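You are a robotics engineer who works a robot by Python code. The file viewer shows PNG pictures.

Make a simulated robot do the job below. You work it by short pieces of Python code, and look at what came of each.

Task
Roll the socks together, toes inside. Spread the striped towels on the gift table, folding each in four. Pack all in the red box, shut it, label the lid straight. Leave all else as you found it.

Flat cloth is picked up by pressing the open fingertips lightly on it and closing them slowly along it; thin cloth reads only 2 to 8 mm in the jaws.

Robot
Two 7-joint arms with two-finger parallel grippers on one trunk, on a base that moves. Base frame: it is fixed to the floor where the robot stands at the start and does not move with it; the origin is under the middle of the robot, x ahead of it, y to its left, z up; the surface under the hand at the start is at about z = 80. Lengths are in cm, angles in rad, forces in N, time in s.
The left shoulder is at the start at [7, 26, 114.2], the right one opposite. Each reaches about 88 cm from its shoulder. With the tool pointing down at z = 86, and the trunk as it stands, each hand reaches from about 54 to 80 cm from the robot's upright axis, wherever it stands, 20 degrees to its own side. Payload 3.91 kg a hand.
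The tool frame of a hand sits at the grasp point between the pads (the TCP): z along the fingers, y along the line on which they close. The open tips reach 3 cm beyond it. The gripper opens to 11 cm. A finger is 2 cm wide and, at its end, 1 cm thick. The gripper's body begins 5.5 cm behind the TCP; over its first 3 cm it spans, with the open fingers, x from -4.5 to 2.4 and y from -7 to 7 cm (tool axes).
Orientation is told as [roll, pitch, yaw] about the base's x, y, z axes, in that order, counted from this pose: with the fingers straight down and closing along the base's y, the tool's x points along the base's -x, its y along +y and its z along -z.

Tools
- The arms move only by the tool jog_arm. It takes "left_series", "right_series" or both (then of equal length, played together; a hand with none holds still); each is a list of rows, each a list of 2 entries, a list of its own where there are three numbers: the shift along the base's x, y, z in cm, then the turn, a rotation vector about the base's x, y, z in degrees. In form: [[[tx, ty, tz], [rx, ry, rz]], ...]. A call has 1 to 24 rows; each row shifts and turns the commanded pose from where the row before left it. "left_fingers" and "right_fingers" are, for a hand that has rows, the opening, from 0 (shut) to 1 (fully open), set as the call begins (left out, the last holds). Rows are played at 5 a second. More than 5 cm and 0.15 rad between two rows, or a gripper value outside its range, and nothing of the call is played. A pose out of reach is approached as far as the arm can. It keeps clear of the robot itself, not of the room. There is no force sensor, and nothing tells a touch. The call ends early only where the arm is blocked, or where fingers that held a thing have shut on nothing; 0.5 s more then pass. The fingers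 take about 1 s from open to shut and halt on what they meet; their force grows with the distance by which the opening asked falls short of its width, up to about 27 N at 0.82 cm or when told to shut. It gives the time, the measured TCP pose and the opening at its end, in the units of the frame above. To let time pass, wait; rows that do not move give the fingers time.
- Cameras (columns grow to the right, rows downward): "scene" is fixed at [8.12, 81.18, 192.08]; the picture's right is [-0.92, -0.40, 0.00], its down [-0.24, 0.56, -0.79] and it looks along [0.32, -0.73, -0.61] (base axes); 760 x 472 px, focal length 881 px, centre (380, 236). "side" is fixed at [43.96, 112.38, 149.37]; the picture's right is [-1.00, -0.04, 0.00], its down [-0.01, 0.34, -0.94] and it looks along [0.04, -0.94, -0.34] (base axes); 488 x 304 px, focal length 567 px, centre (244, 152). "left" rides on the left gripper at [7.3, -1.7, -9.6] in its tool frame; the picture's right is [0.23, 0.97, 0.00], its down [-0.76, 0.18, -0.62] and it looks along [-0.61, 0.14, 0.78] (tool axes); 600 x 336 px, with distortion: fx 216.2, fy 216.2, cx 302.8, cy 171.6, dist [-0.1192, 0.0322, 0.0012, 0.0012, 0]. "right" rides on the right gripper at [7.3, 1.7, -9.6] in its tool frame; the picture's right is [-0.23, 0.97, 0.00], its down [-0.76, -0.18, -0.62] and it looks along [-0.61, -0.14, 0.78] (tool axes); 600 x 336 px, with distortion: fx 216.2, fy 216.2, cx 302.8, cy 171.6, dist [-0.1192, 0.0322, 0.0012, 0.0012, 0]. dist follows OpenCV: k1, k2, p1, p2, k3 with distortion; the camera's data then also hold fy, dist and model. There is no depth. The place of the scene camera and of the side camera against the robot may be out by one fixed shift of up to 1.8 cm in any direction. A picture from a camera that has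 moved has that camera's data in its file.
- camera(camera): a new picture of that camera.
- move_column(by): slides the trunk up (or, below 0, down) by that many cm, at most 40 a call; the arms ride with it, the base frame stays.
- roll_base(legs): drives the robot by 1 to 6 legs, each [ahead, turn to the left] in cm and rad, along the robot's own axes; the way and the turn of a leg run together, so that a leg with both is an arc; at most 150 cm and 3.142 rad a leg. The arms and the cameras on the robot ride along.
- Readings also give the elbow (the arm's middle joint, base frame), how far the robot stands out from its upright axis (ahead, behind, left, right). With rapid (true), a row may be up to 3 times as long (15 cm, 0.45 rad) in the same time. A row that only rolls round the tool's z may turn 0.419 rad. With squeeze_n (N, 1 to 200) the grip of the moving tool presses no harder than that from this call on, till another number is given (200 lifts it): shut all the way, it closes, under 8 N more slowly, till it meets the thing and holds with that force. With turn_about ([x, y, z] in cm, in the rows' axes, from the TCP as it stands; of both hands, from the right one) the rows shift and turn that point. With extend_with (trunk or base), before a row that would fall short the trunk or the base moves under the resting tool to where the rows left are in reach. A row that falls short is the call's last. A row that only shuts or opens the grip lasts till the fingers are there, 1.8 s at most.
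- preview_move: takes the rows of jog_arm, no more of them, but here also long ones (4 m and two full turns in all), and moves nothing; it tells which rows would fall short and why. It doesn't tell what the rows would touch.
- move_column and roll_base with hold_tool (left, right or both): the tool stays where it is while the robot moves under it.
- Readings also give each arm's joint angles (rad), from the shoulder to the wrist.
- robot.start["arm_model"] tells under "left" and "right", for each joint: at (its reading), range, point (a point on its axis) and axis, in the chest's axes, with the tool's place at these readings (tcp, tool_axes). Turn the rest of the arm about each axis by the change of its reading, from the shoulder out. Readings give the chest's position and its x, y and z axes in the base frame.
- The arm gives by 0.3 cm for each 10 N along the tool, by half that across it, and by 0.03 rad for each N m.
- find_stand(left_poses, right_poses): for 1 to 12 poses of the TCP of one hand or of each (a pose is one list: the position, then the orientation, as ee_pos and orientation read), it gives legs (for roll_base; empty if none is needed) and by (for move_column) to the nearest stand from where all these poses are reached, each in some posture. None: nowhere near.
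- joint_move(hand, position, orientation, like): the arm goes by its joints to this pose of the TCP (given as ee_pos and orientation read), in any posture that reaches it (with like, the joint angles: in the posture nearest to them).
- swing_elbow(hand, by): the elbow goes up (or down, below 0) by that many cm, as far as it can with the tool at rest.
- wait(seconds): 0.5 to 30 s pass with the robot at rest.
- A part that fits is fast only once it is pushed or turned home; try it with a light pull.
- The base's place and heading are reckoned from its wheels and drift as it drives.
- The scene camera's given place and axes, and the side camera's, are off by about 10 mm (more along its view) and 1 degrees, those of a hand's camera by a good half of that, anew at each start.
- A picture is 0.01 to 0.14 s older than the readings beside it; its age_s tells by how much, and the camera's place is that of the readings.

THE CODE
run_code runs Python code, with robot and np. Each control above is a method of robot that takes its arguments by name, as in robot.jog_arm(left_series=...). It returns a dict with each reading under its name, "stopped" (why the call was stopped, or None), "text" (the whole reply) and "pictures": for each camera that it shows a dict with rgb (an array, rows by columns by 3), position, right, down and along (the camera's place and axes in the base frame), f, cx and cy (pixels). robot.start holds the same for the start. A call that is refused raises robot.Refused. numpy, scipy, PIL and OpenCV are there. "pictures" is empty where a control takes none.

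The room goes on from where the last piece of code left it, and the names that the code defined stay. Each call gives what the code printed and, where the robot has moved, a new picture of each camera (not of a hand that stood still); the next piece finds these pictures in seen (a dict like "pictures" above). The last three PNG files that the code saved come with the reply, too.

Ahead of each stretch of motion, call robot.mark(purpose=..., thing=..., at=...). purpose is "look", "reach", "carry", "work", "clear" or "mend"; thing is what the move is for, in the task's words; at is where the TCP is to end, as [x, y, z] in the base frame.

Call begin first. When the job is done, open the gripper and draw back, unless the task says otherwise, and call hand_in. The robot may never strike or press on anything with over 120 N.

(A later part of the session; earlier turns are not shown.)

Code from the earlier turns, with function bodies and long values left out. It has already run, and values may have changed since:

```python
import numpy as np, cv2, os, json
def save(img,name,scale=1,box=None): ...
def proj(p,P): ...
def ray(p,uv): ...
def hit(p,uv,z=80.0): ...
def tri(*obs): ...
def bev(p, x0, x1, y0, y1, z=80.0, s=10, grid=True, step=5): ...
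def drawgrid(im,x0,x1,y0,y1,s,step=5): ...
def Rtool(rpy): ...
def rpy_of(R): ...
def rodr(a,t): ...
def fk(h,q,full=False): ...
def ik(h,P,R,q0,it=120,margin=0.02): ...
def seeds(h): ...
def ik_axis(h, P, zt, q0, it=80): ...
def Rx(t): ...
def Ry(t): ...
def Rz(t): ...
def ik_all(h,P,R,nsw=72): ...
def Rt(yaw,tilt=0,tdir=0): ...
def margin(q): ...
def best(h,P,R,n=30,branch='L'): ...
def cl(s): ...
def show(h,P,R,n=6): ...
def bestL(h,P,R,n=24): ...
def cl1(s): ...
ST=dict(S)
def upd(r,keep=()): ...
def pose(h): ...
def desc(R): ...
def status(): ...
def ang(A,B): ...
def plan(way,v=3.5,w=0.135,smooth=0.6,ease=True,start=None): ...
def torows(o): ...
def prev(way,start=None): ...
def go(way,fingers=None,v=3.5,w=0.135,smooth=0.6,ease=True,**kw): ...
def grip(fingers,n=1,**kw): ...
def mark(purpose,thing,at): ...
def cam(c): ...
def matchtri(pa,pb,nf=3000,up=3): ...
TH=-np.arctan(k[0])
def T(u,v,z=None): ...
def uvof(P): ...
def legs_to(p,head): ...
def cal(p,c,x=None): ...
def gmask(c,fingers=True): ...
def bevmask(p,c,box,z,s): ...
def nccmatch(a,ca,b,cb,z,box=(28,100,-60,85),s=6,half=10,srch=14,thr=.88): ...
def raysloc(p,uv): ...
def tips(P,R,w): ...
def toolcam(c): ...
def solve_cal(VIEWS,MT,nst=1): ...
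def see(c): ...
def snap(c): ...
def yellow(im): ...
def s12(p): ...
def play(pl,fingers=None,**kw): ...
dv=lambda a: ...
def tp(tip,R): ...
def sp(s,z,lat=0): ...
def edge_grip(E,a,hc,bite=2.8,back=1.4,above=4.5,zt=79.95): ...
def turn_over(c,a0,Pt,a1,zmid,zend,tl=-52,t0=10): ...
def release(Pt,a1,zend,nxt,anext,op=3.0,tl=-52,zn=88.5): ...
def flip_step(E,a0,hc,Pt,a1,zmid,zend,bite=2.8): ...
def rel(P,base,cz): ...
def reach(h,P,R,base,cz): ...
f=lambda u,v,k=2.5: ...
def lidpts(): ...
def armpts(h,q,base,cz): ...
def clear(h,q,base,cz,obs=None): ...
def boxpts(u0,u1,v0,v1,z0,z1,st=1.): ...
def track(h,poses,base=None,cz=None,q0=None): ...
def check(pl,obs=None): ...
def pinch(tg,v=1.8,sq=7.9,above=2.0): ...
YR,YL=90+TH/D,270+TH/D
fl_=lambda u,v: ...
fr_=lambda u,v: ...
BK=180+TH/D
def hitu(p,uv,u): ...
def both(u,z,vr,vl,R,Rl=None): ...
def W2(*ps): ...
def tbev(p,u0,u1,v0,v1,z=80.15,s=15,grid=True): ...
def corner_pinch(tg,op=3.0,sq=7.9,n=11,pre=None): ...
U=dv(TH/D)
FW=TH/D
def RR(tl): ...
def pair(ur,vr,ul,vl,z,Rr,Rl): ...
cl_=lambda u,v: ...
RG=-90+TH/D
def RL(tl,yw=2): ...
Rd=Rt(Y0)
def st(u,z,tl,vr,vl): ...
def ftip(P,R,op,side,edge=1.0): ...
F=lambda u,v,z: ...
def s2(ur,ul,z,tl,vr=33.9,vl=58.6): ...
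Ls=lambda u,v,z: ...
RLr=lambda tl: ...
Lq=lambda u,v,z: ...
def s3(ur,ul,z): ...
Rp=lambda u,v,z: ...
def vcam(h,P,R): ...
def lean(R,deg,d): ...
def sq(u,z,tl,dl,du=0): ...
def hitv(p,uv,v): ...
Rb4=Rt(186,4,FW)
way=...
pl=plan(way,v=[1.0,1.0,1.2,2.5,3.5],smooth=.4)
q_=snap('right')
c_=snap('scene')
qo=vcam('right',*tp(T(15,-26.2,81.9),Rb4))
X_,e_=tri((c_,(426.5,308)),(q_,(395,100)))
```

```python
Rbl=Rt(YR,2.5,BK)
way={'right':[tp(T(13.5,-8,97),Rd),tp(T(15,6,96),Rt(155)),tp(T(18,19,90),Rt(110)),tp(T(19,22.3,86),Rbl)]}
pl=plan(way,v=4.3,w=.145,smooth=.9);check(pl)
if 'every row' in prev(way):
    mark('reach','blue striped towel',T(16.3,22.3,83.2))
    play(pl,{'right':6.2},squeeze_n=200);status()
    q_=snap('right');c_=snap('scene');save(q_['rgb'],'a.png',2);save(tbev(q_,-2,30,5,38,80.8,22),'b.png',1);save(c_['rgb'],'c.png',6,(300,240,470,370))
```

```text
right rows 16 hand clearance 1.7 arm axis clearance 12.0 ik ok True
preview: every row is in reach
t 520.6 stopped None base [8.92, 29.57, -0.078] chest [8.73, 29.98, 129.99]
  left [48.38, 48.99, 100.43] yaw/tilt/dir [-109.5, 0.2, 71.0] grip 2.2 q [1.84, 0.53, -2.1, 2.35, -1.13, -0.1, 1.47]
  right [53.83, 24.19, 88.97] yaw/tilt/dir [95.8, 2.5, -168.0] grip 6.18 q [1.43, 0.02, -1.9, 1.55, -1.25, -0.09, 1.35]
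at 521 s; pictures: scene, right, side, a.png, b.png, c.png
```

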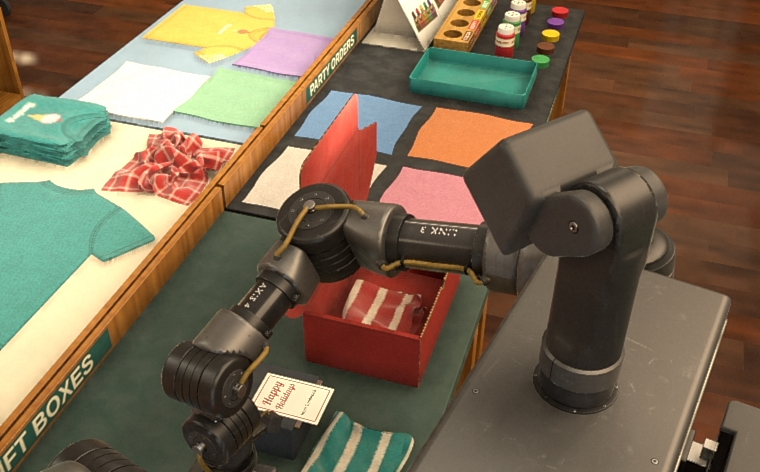

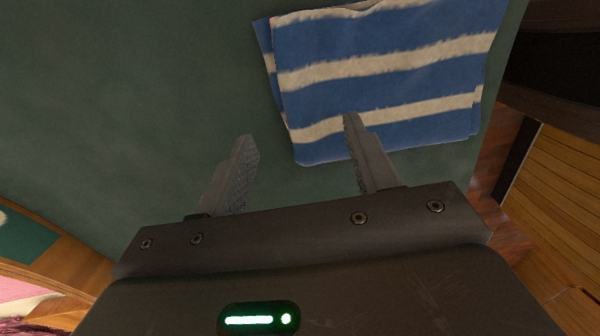

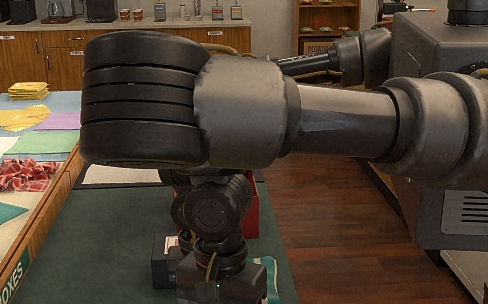

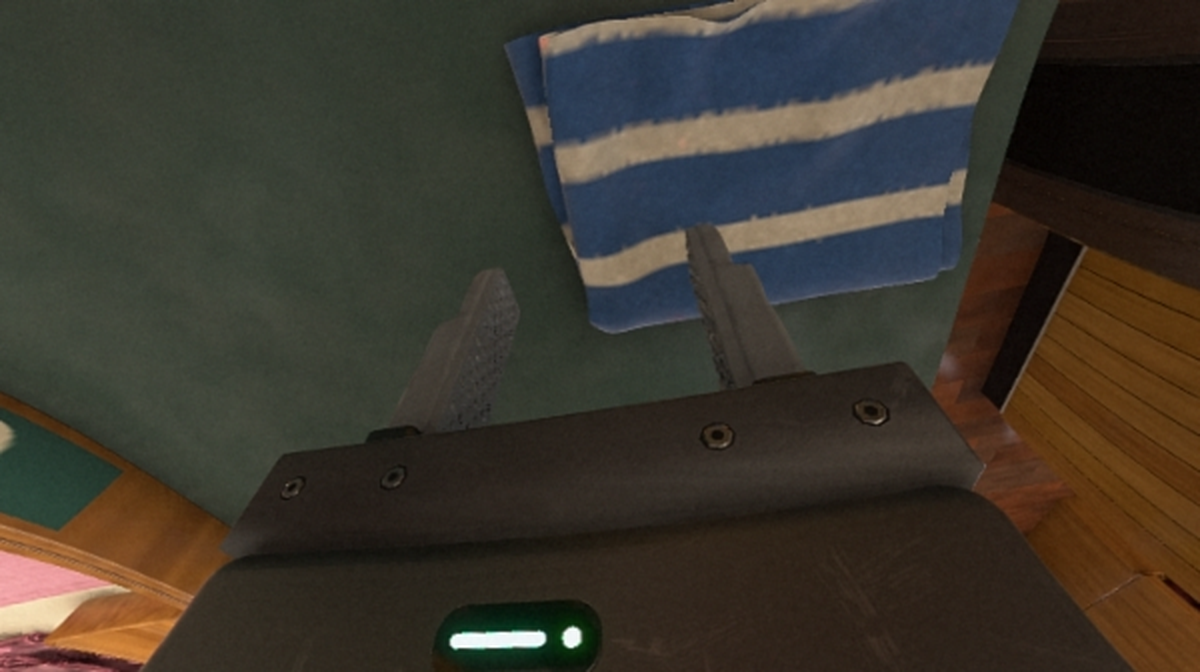

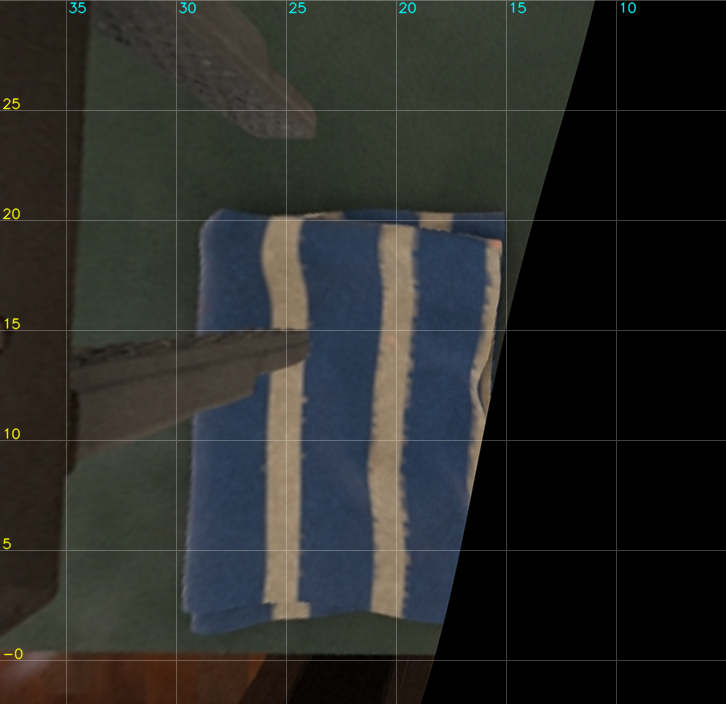

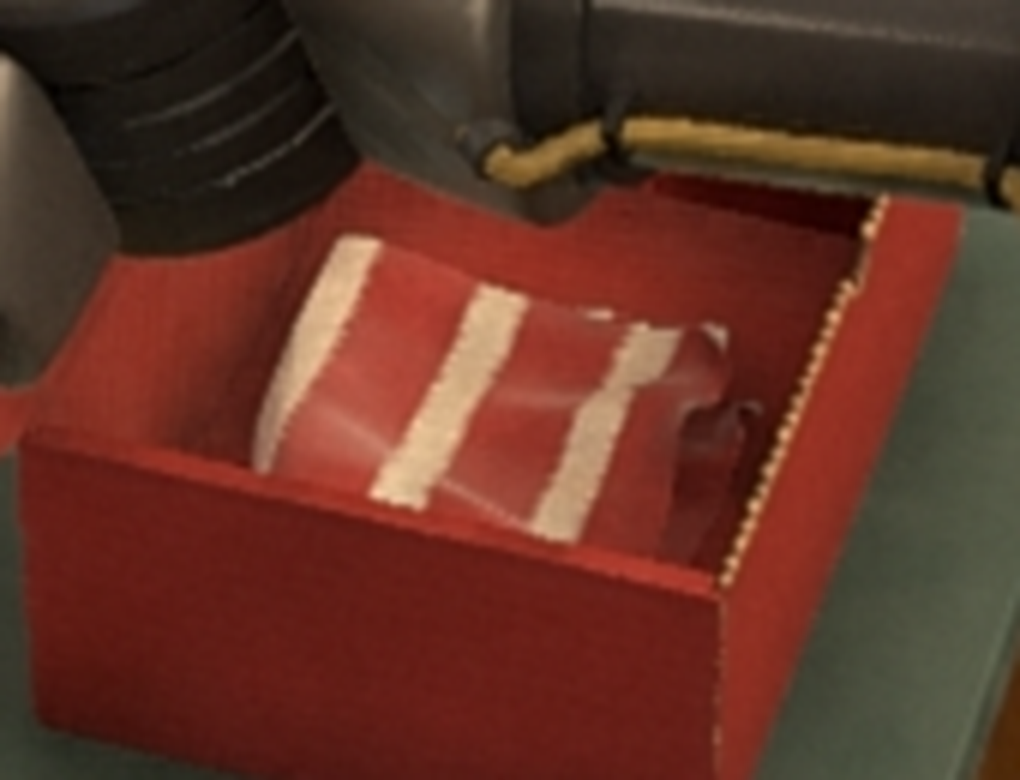

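```python
corner_pinch({'right':(T(18.8,22.0),Rbl,80.17,-2.75*U[:2])},op=6.2,n=16)
grip({'right':0},squeeze_n=22);print(ST['right_grip_width'])
mark('carry','blue striped towel',T(15,-25.5,86))
go({'right':[tp(T(15.3,22,84),Rt(YR)),tp(T(14,22,88),Rt(YR))]},fingers={'right':0},v=2.3)
print(ST['right_grip_width'])
q_=snap('right');save(q_['rgb'],'b.png',2)
```

```text
press {'right': [-0.05, 0.04, 0.02]}
grip {'right': 1.42} press {'right': [-0.01, -0.01, 0.13]} dt 3.6000000000000227
0.41
0.38
at 528 s; pictures: scene, right, side, a.png, b.png
```

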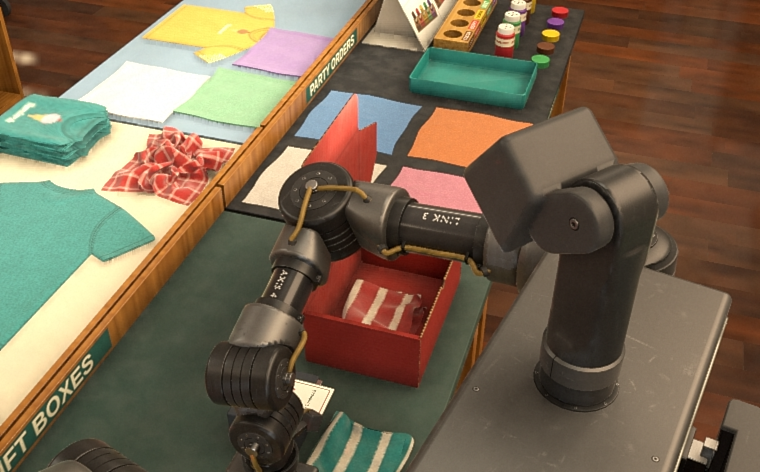

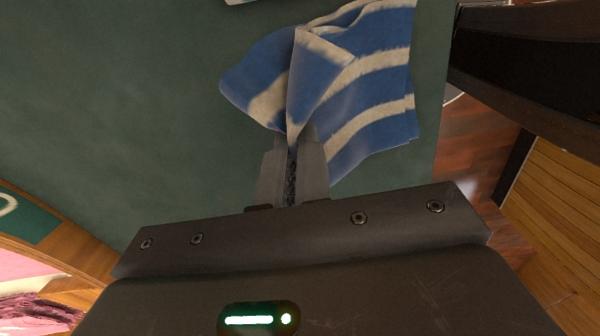

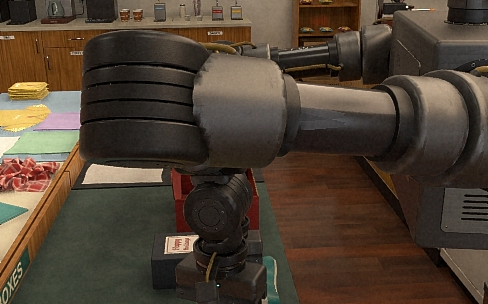

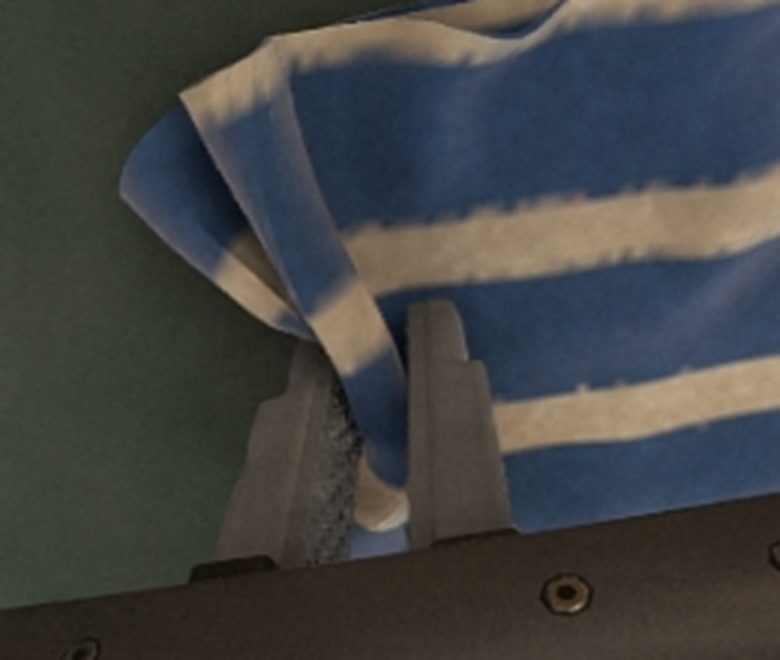

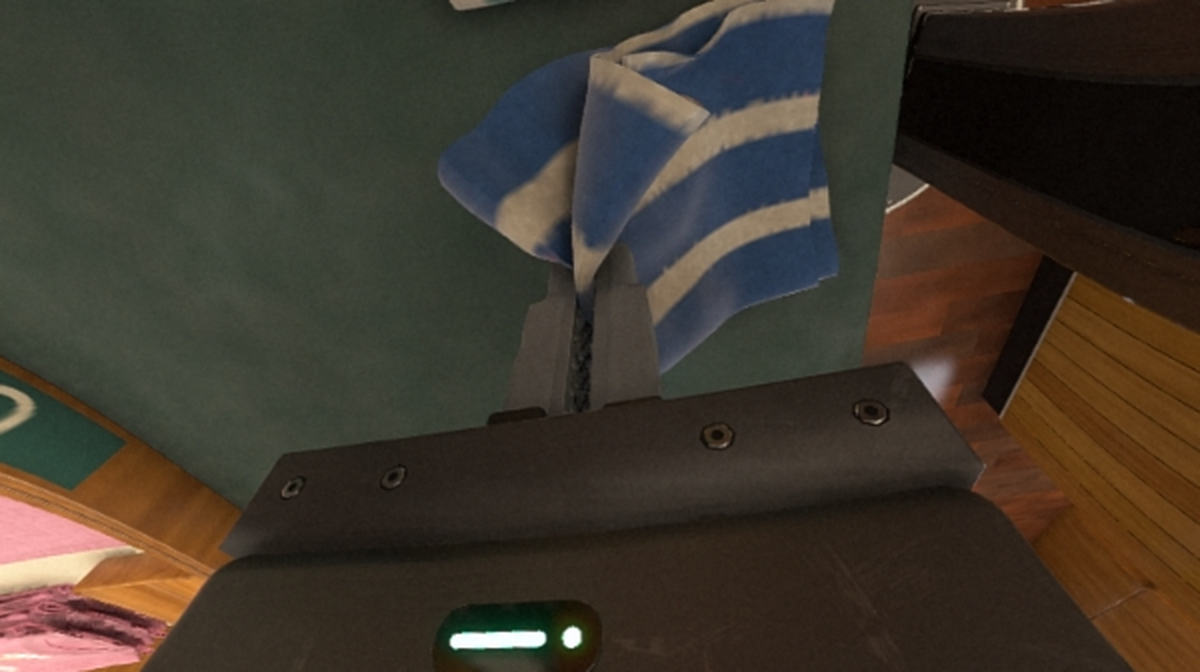

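```python
way={'right':[tp(T(11.5,22,97),Rt(YR+6)),tp(T(11.8,17,104.5),Rt(140)),tp(T(13,4,109.3),Rt(182)),tp(T(13.5,-14,109.6),Rd),tp(T(14,-25,109),Rd),tp(T(14.3,-34,104.5),Rd)]}
pl=plan(way,v=[3,3.5,4,4.2,4.2,3.5],w=.135,smooth=.9);check(pl)
if 'every row' in prev(way):
    play(pl,{'right':0});status()
    q_=snap('right');c_=snap('scene');save(q_['rgb'],'a.png',2);save(c_['rgb'],'c.png',4,(270,140,500,400))
```

```text
right rows 25 hand clearance 1.5 arm axis clearance 11.7 ik ok True
preview: every row is in reach
t 534.5 stopped None base [8.92, 29.57, -0.078] chest [8.72, 29.99, 130.31]
  left [48.38, 48.99, 100.43] yaw/tilt/dir [-109.5, 0.1, 71.0] grip 2.2 q [1.83, 0.53, -2.11, 2.34, -1.13, -0.11, 1.47]
  right [54.96, -32.39, 107.44] yaw/tilt/dir [-174.1, 0.3, -62.0] grip 0.38 q [2.09, 1.01, -2.39, 1.33, -1.27, 0.34, -1.48]
at 535 s; pictures: scene, right, side, a.png, c.png
```

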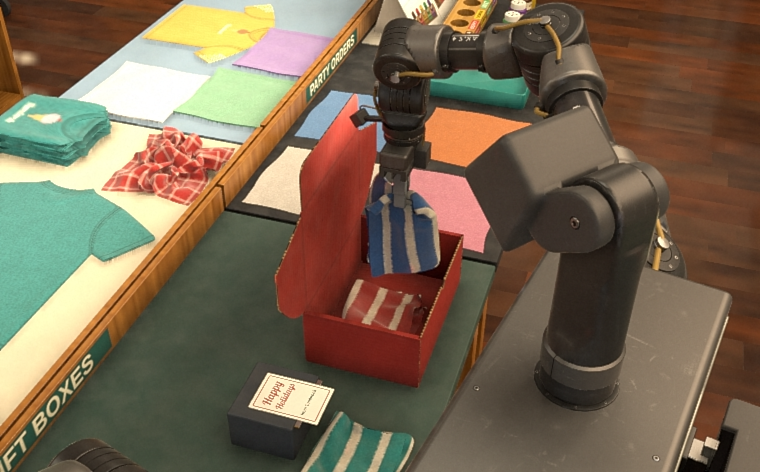

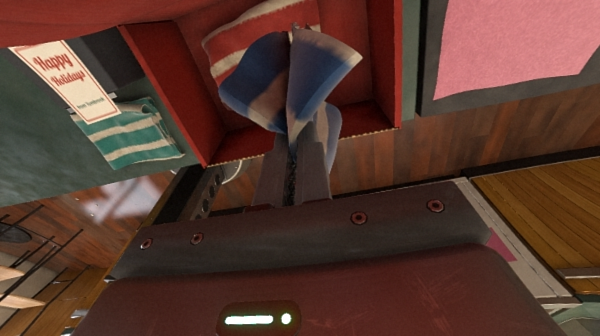

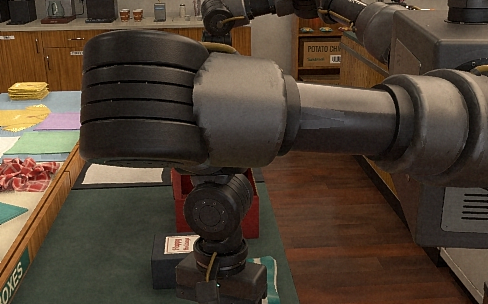

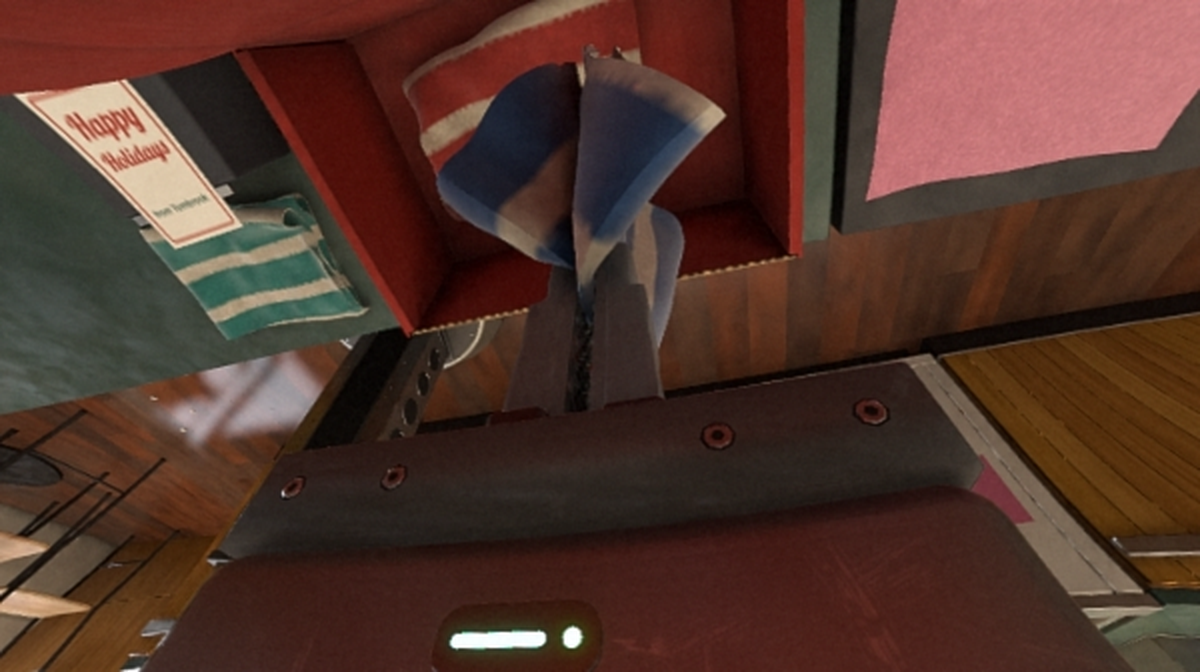

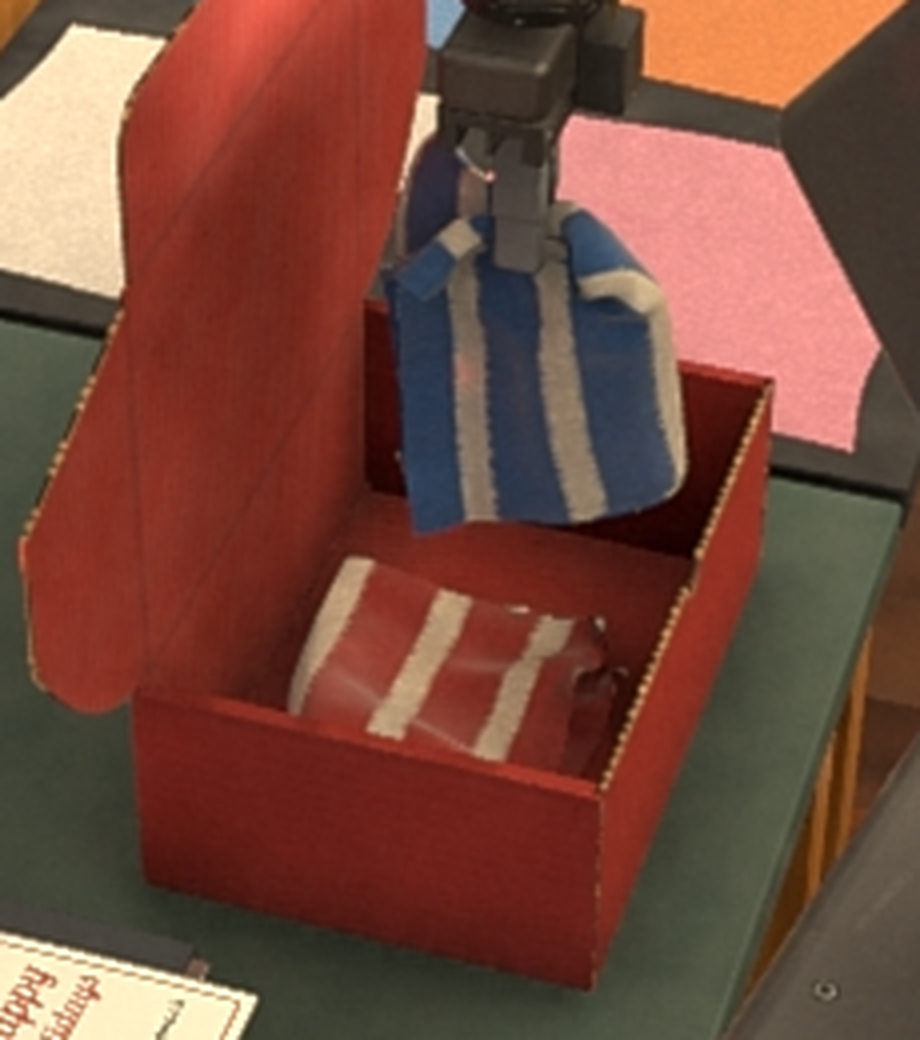

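```python
Rb5=Rt(186,5,FW)
way={'right':[tp(T(15.3,-42,99.5),Rb5),tp(T(15.6,-39.8,96.6),Rb5),tp(T(15.6,-32,89.3),Rb5),tp(T(15.5,-25.6,83.5),Rb5)]}
pl=plan(way,v=[2.8,2.4,2.6,2.2],smooth=.7);check(pl)
play(pl,{'right':0});status()
q_=snap('right');c_=snap('scene');save(q_['rgb'],'a.png',2);save(tbev(q_,0,30,-50,-10,81.5,22),'b.png',1);save(c_['rgb'],'c.png',6,(300,240,470,370))
```

```text
right rows 14 hand clearance 0.2 arm axis clearance 4.1 ik ok True
t 540.0 stopped None base [8.92, 29.57, -0.078] chest [8.73, 29.97, 130.19]
  left [48.38, 48.98, 100.43] yaw/tilt/dir [-109.5, 0.2, 71.0] grip 2.2 q [1.83, 0.53, -2.1, 2.34, -1.13, -0.11, 1.47]
  right [55.0, -23.88, 86.45] yaw/tilt/dir [-174.1, 4.9, 5.0] grip 0.38 q [1.46, 1.0, -2.08, 1.45, -0.88, -0.01, -1.28]
at 540 s; pictures: scene, right, side, a.png, b.png, c.png
```

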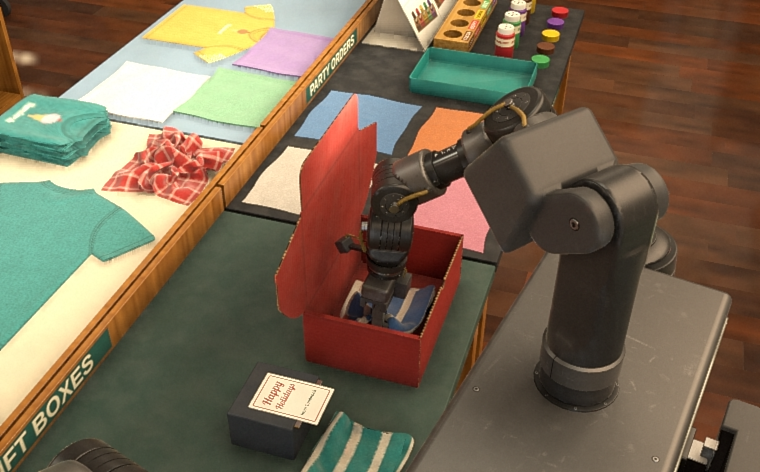

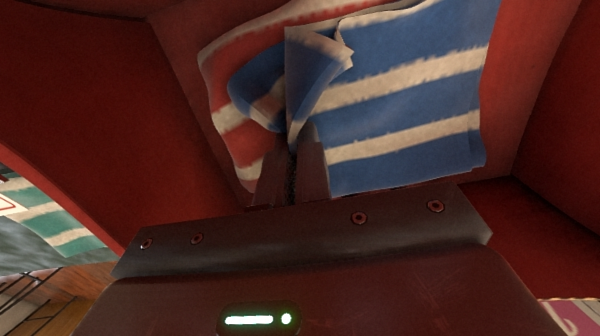

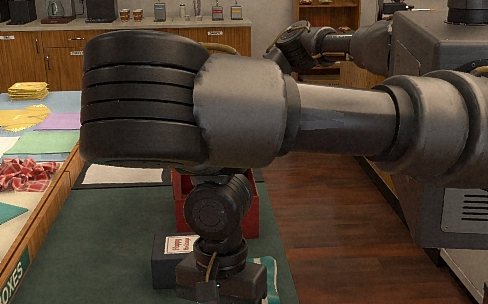

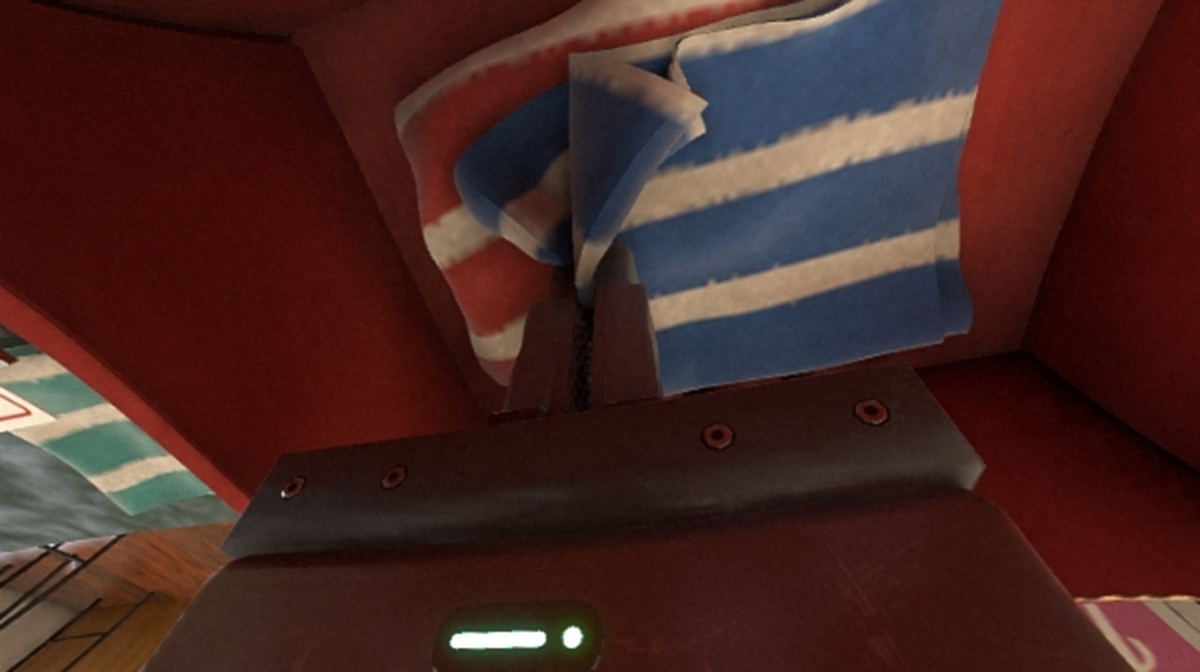

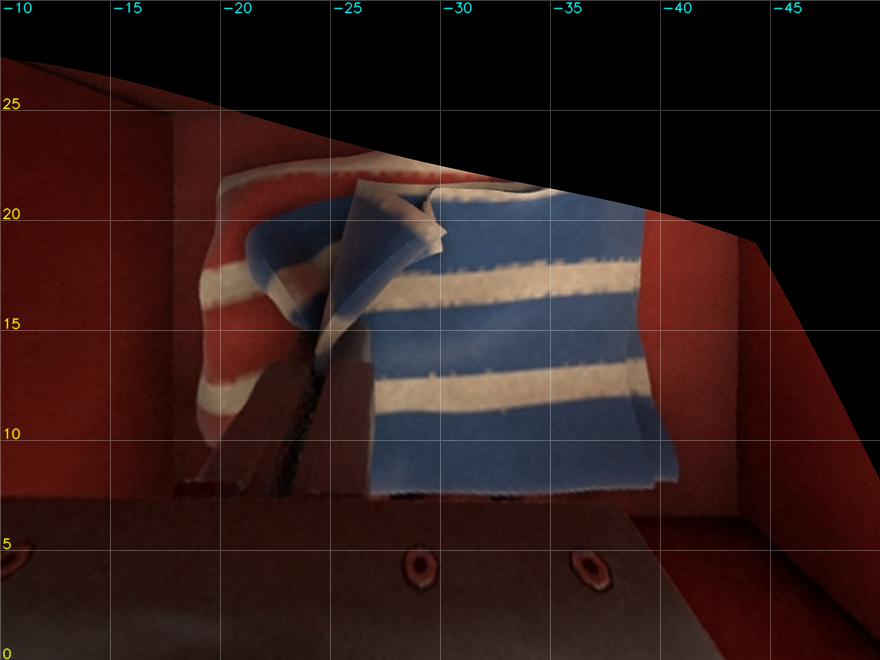

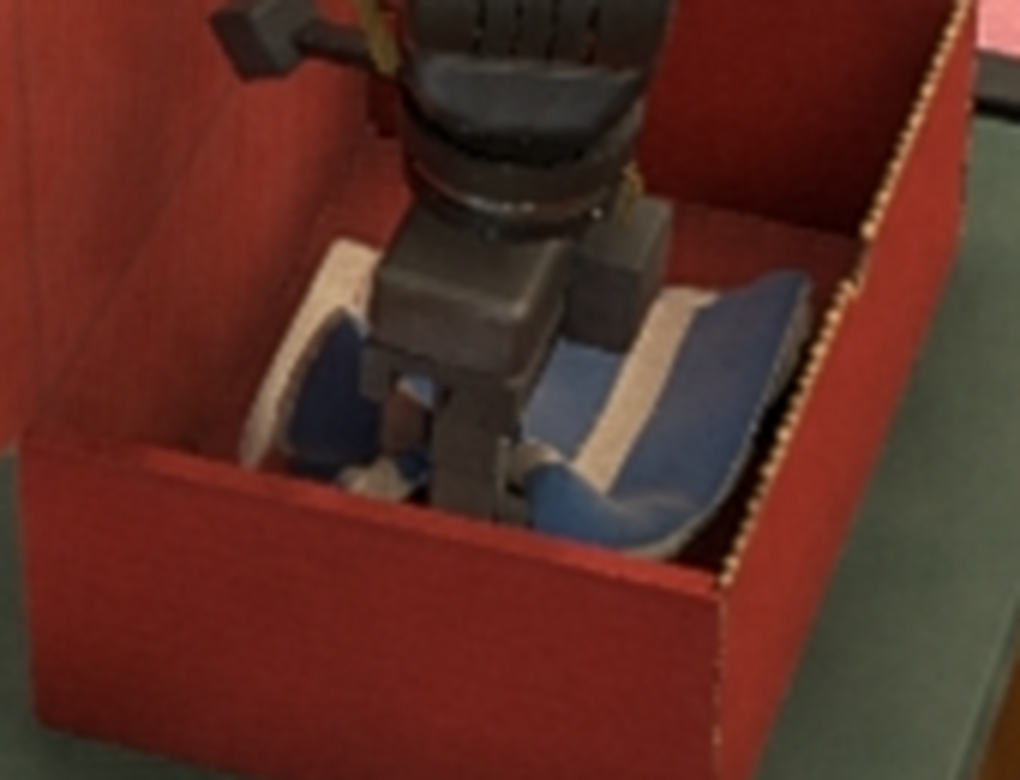

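```python
mark('clear','blue striped towel',T(14,-22,98))
grip({'right':2.8},n=1)
Rb9=Rt(186,9,FW)
way={'right':[tp(T(16.0,-23.6,83.5),Rt(186,7,FW)),tp(T(16.4,-21.0,83.8),Rb9),tp(T(15.6,-21.0,88),Rb5),tp(T(14,-22,95),Rd)]}
pl=plan(way,v=[1.1,1.2,2.5,3.5],smooth=.4);check(pl)
play(pl,{'right':2.4});status()
q_=snap('right');c_=snap('scene');save(q_['rgb'],'a.png',2);save(tbev(q_,0,30,-50,-10,82,22),'b.png',1);save(c_['rgb'],'c.png',6,(300,240,470,370))
```

```text
right rows 9 hand clearance 0.2 arm axis clearance 4.1 ik ok True
t 543.3 stopped None base [8.92, 29.57, -0.078] chest [8.75, 29.96, 130.16]
  left [48.39, 48.98, 100.42] yaw/tilt/dir [-109.5, 0.2, 104.0] grip 2.2 q [1.83, 0.53, -2.1, 2.34, -1.13, -0.11, 1.47]
  right [53.38, -20.5, 97.95] yaw/tilt/dir [-174.1, 0.3, -53.0] grip 2.38 q [1.73, 1.04, -2.04, 1.7, -1.23, 0.03, -1.1]
at 543 s; pictures: scene, right, side, a.png, b.png, c.png
```

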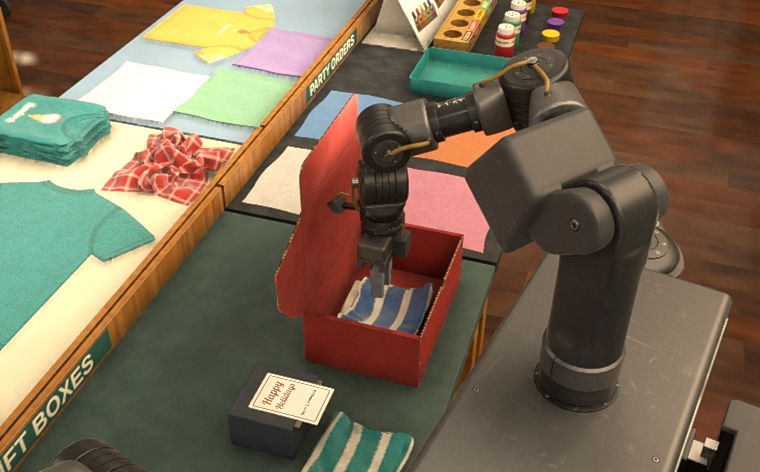

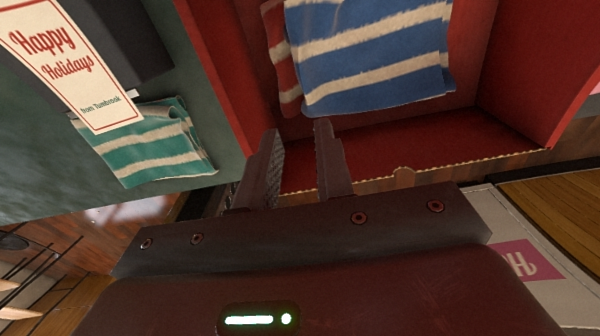

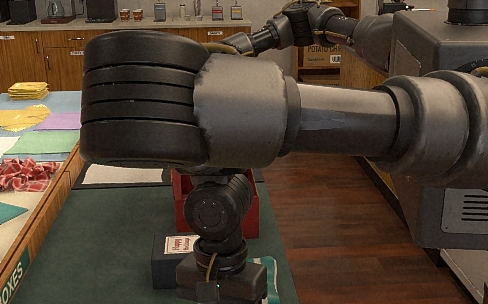

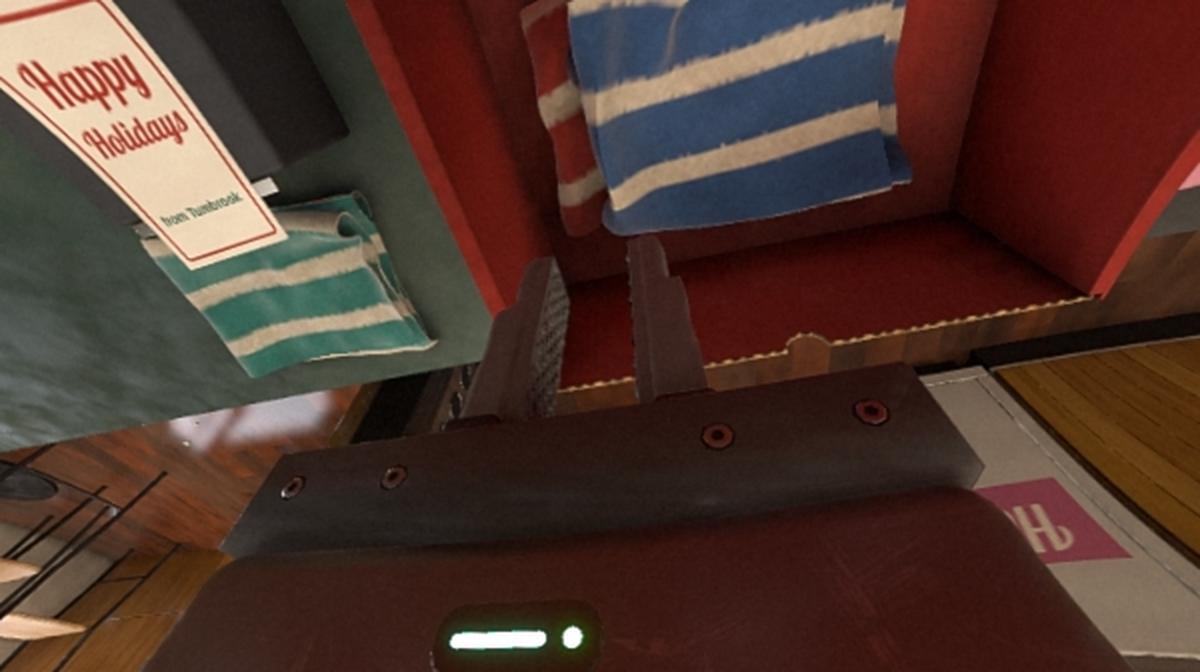

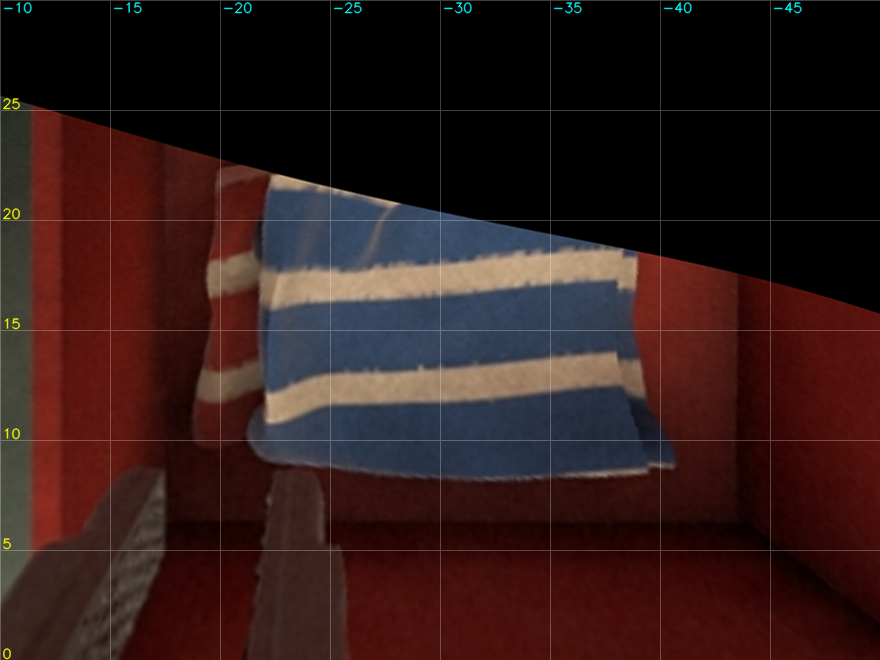

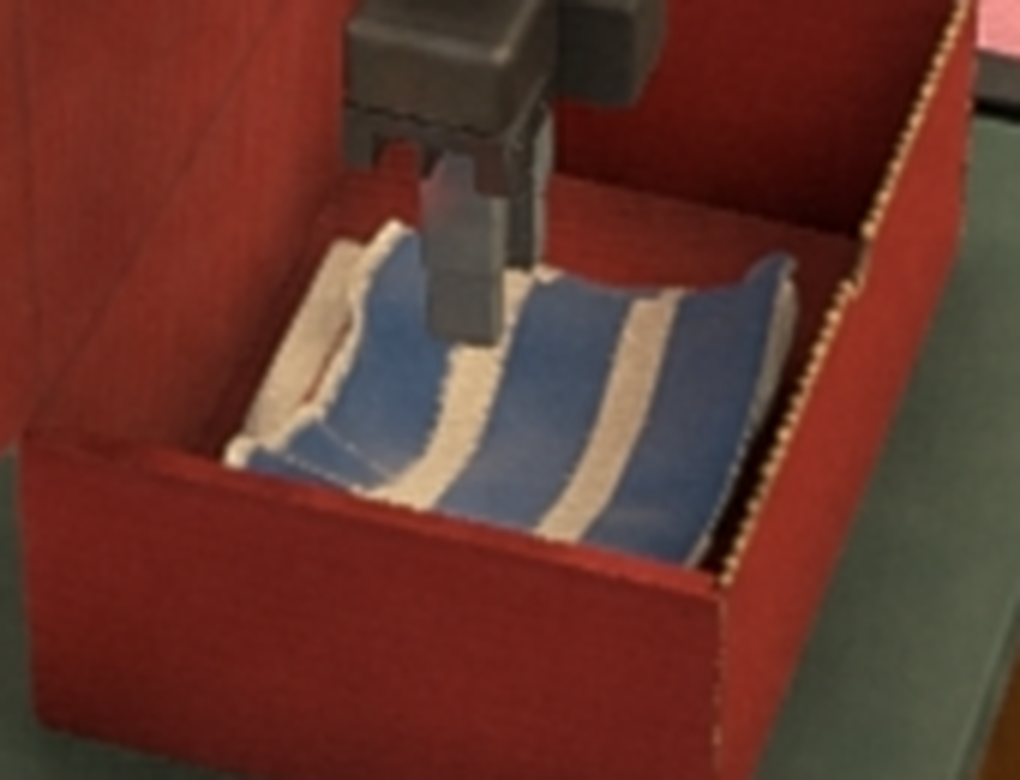

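```python
Rgr=Rt(186,2.5,RG)
way={'right':[tp(T(12.5,-8,96),Rd),tp(T(11,6,93),Rd),tp(T(10.4,12.6,86),Rgr)]}
pl=plan(way,v=4.2,smooth=.9);check(pl)
if 'every row' in prev(way):
    mark('reach','green striped towel',T(10.4,10,83.2))
    play(pl,{'right':6.2},squeeze_n=200);status()
    q_=snap('right');c_=snap('scene');save(q_['rgb'],'a.png',2);save(tbev(q_,-2,25,-12,25,80.8,22),'b.png',1);save(c_['rgb'],'c.png',6,(300,240,470,370))
```

```text
right rows 11 hand clearance 1.7 arm axis clearance 12.0 ik ok True
preview: every row is in reach
t 546.0 stopped None base [8.92, 29.57, -0.078] chest [8.73, 30.02, 130.18]
  left [48.38, 49.02, 100.4] yaw/tilt/dir [-109.5, 0.1, 71.0] grip 2.2 q [1.83, 0.53, -2.1, 2.34, -1.13, -0.11, 1.47]
  right [46.14, 13.74, 88.93] yaw/tilt/dir [-174.2, 2.5, -84.0] grip 6.18 q [1.45, 0.26, -2.01, 2.03, -1.24, -0.31, 0.0]
at 546 s; pictures: scene, right, side, a.png, b.png, c.png
```

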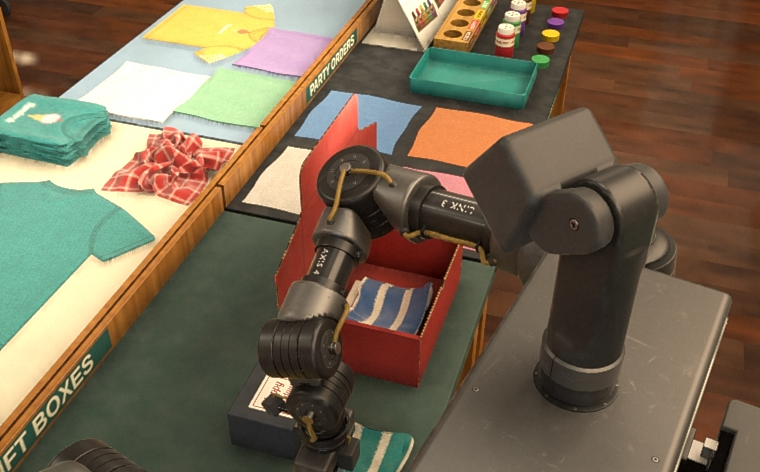

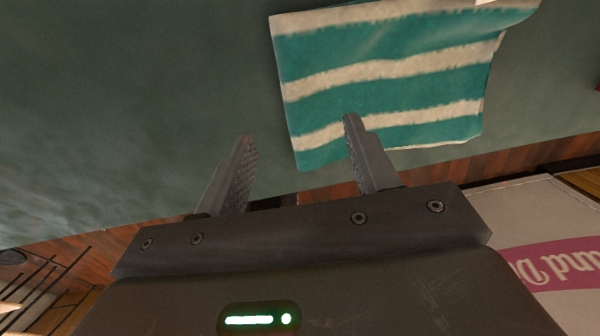

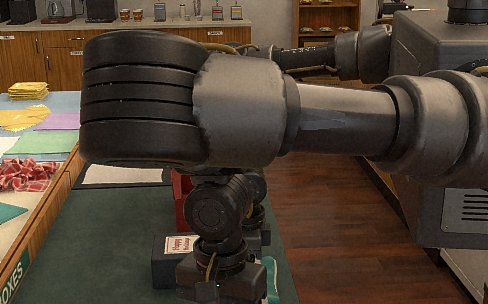

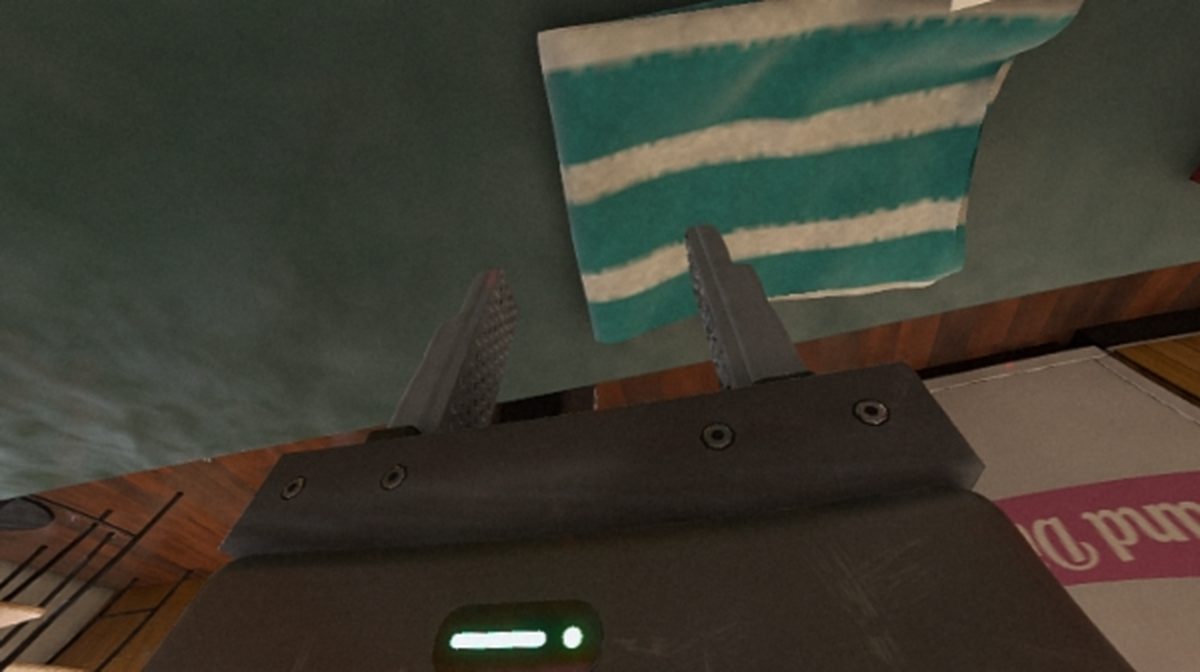

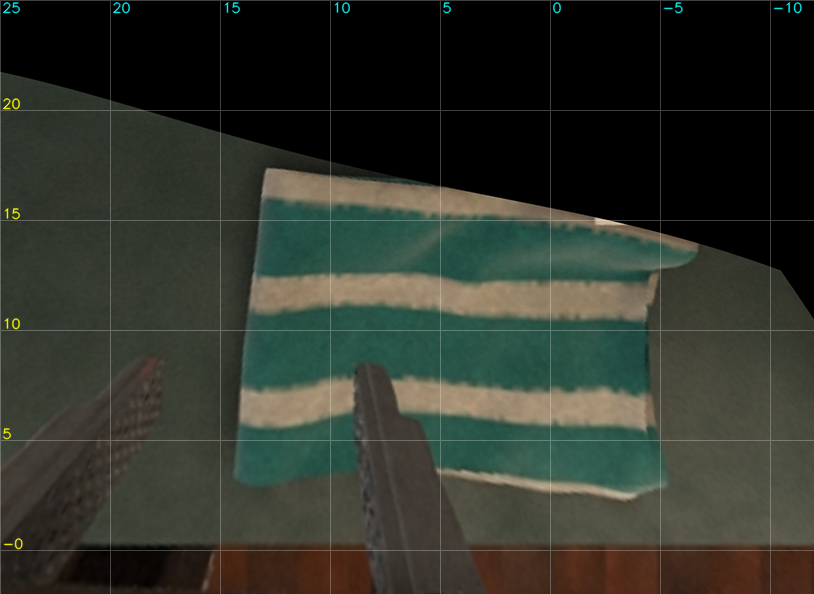

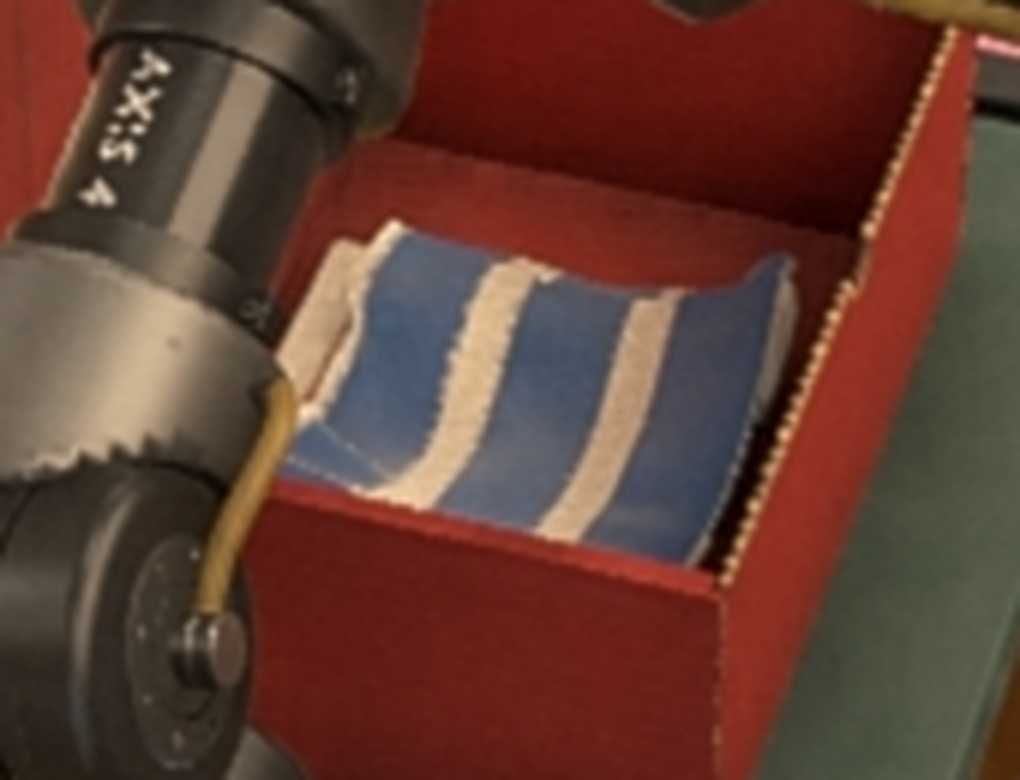

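```python
Rgr=Rt(181,2.5,RG-5);m_=dv(np.degrees(TH)+85)[:2]
corner_pinch({'right':(T(10.3,12.6),Rgr,80.17,-2.55*m_)},op=5.9,n=15)
grip({'right':0},squeeze_n=22);print(ST['right_grip_width'])
mark('carry','green striped towel',T(15,-25.5,87.5))
way={'right':[tp(T(10,9.8,85),Rt(182)),tp(T(9.8,8.5,92),Rt(184))]}
if 'every row' in prev(way):
    go(way,fingers={'right':0},v=2.5)
print(ST['right_grip_width'])
q_=snap('right');save(q_['rgb'],'b.png',2)
```

```text
press {'right': [0.02, -0.06, 0.02]}
grip {'right': 1.45} press {'right': [-0.08, -0.03, 0.13]} dt 3.5
0.81
preview: every row is in reach
0.35
at 554 s; pictures: scene, right, side, a.png, b.png
```

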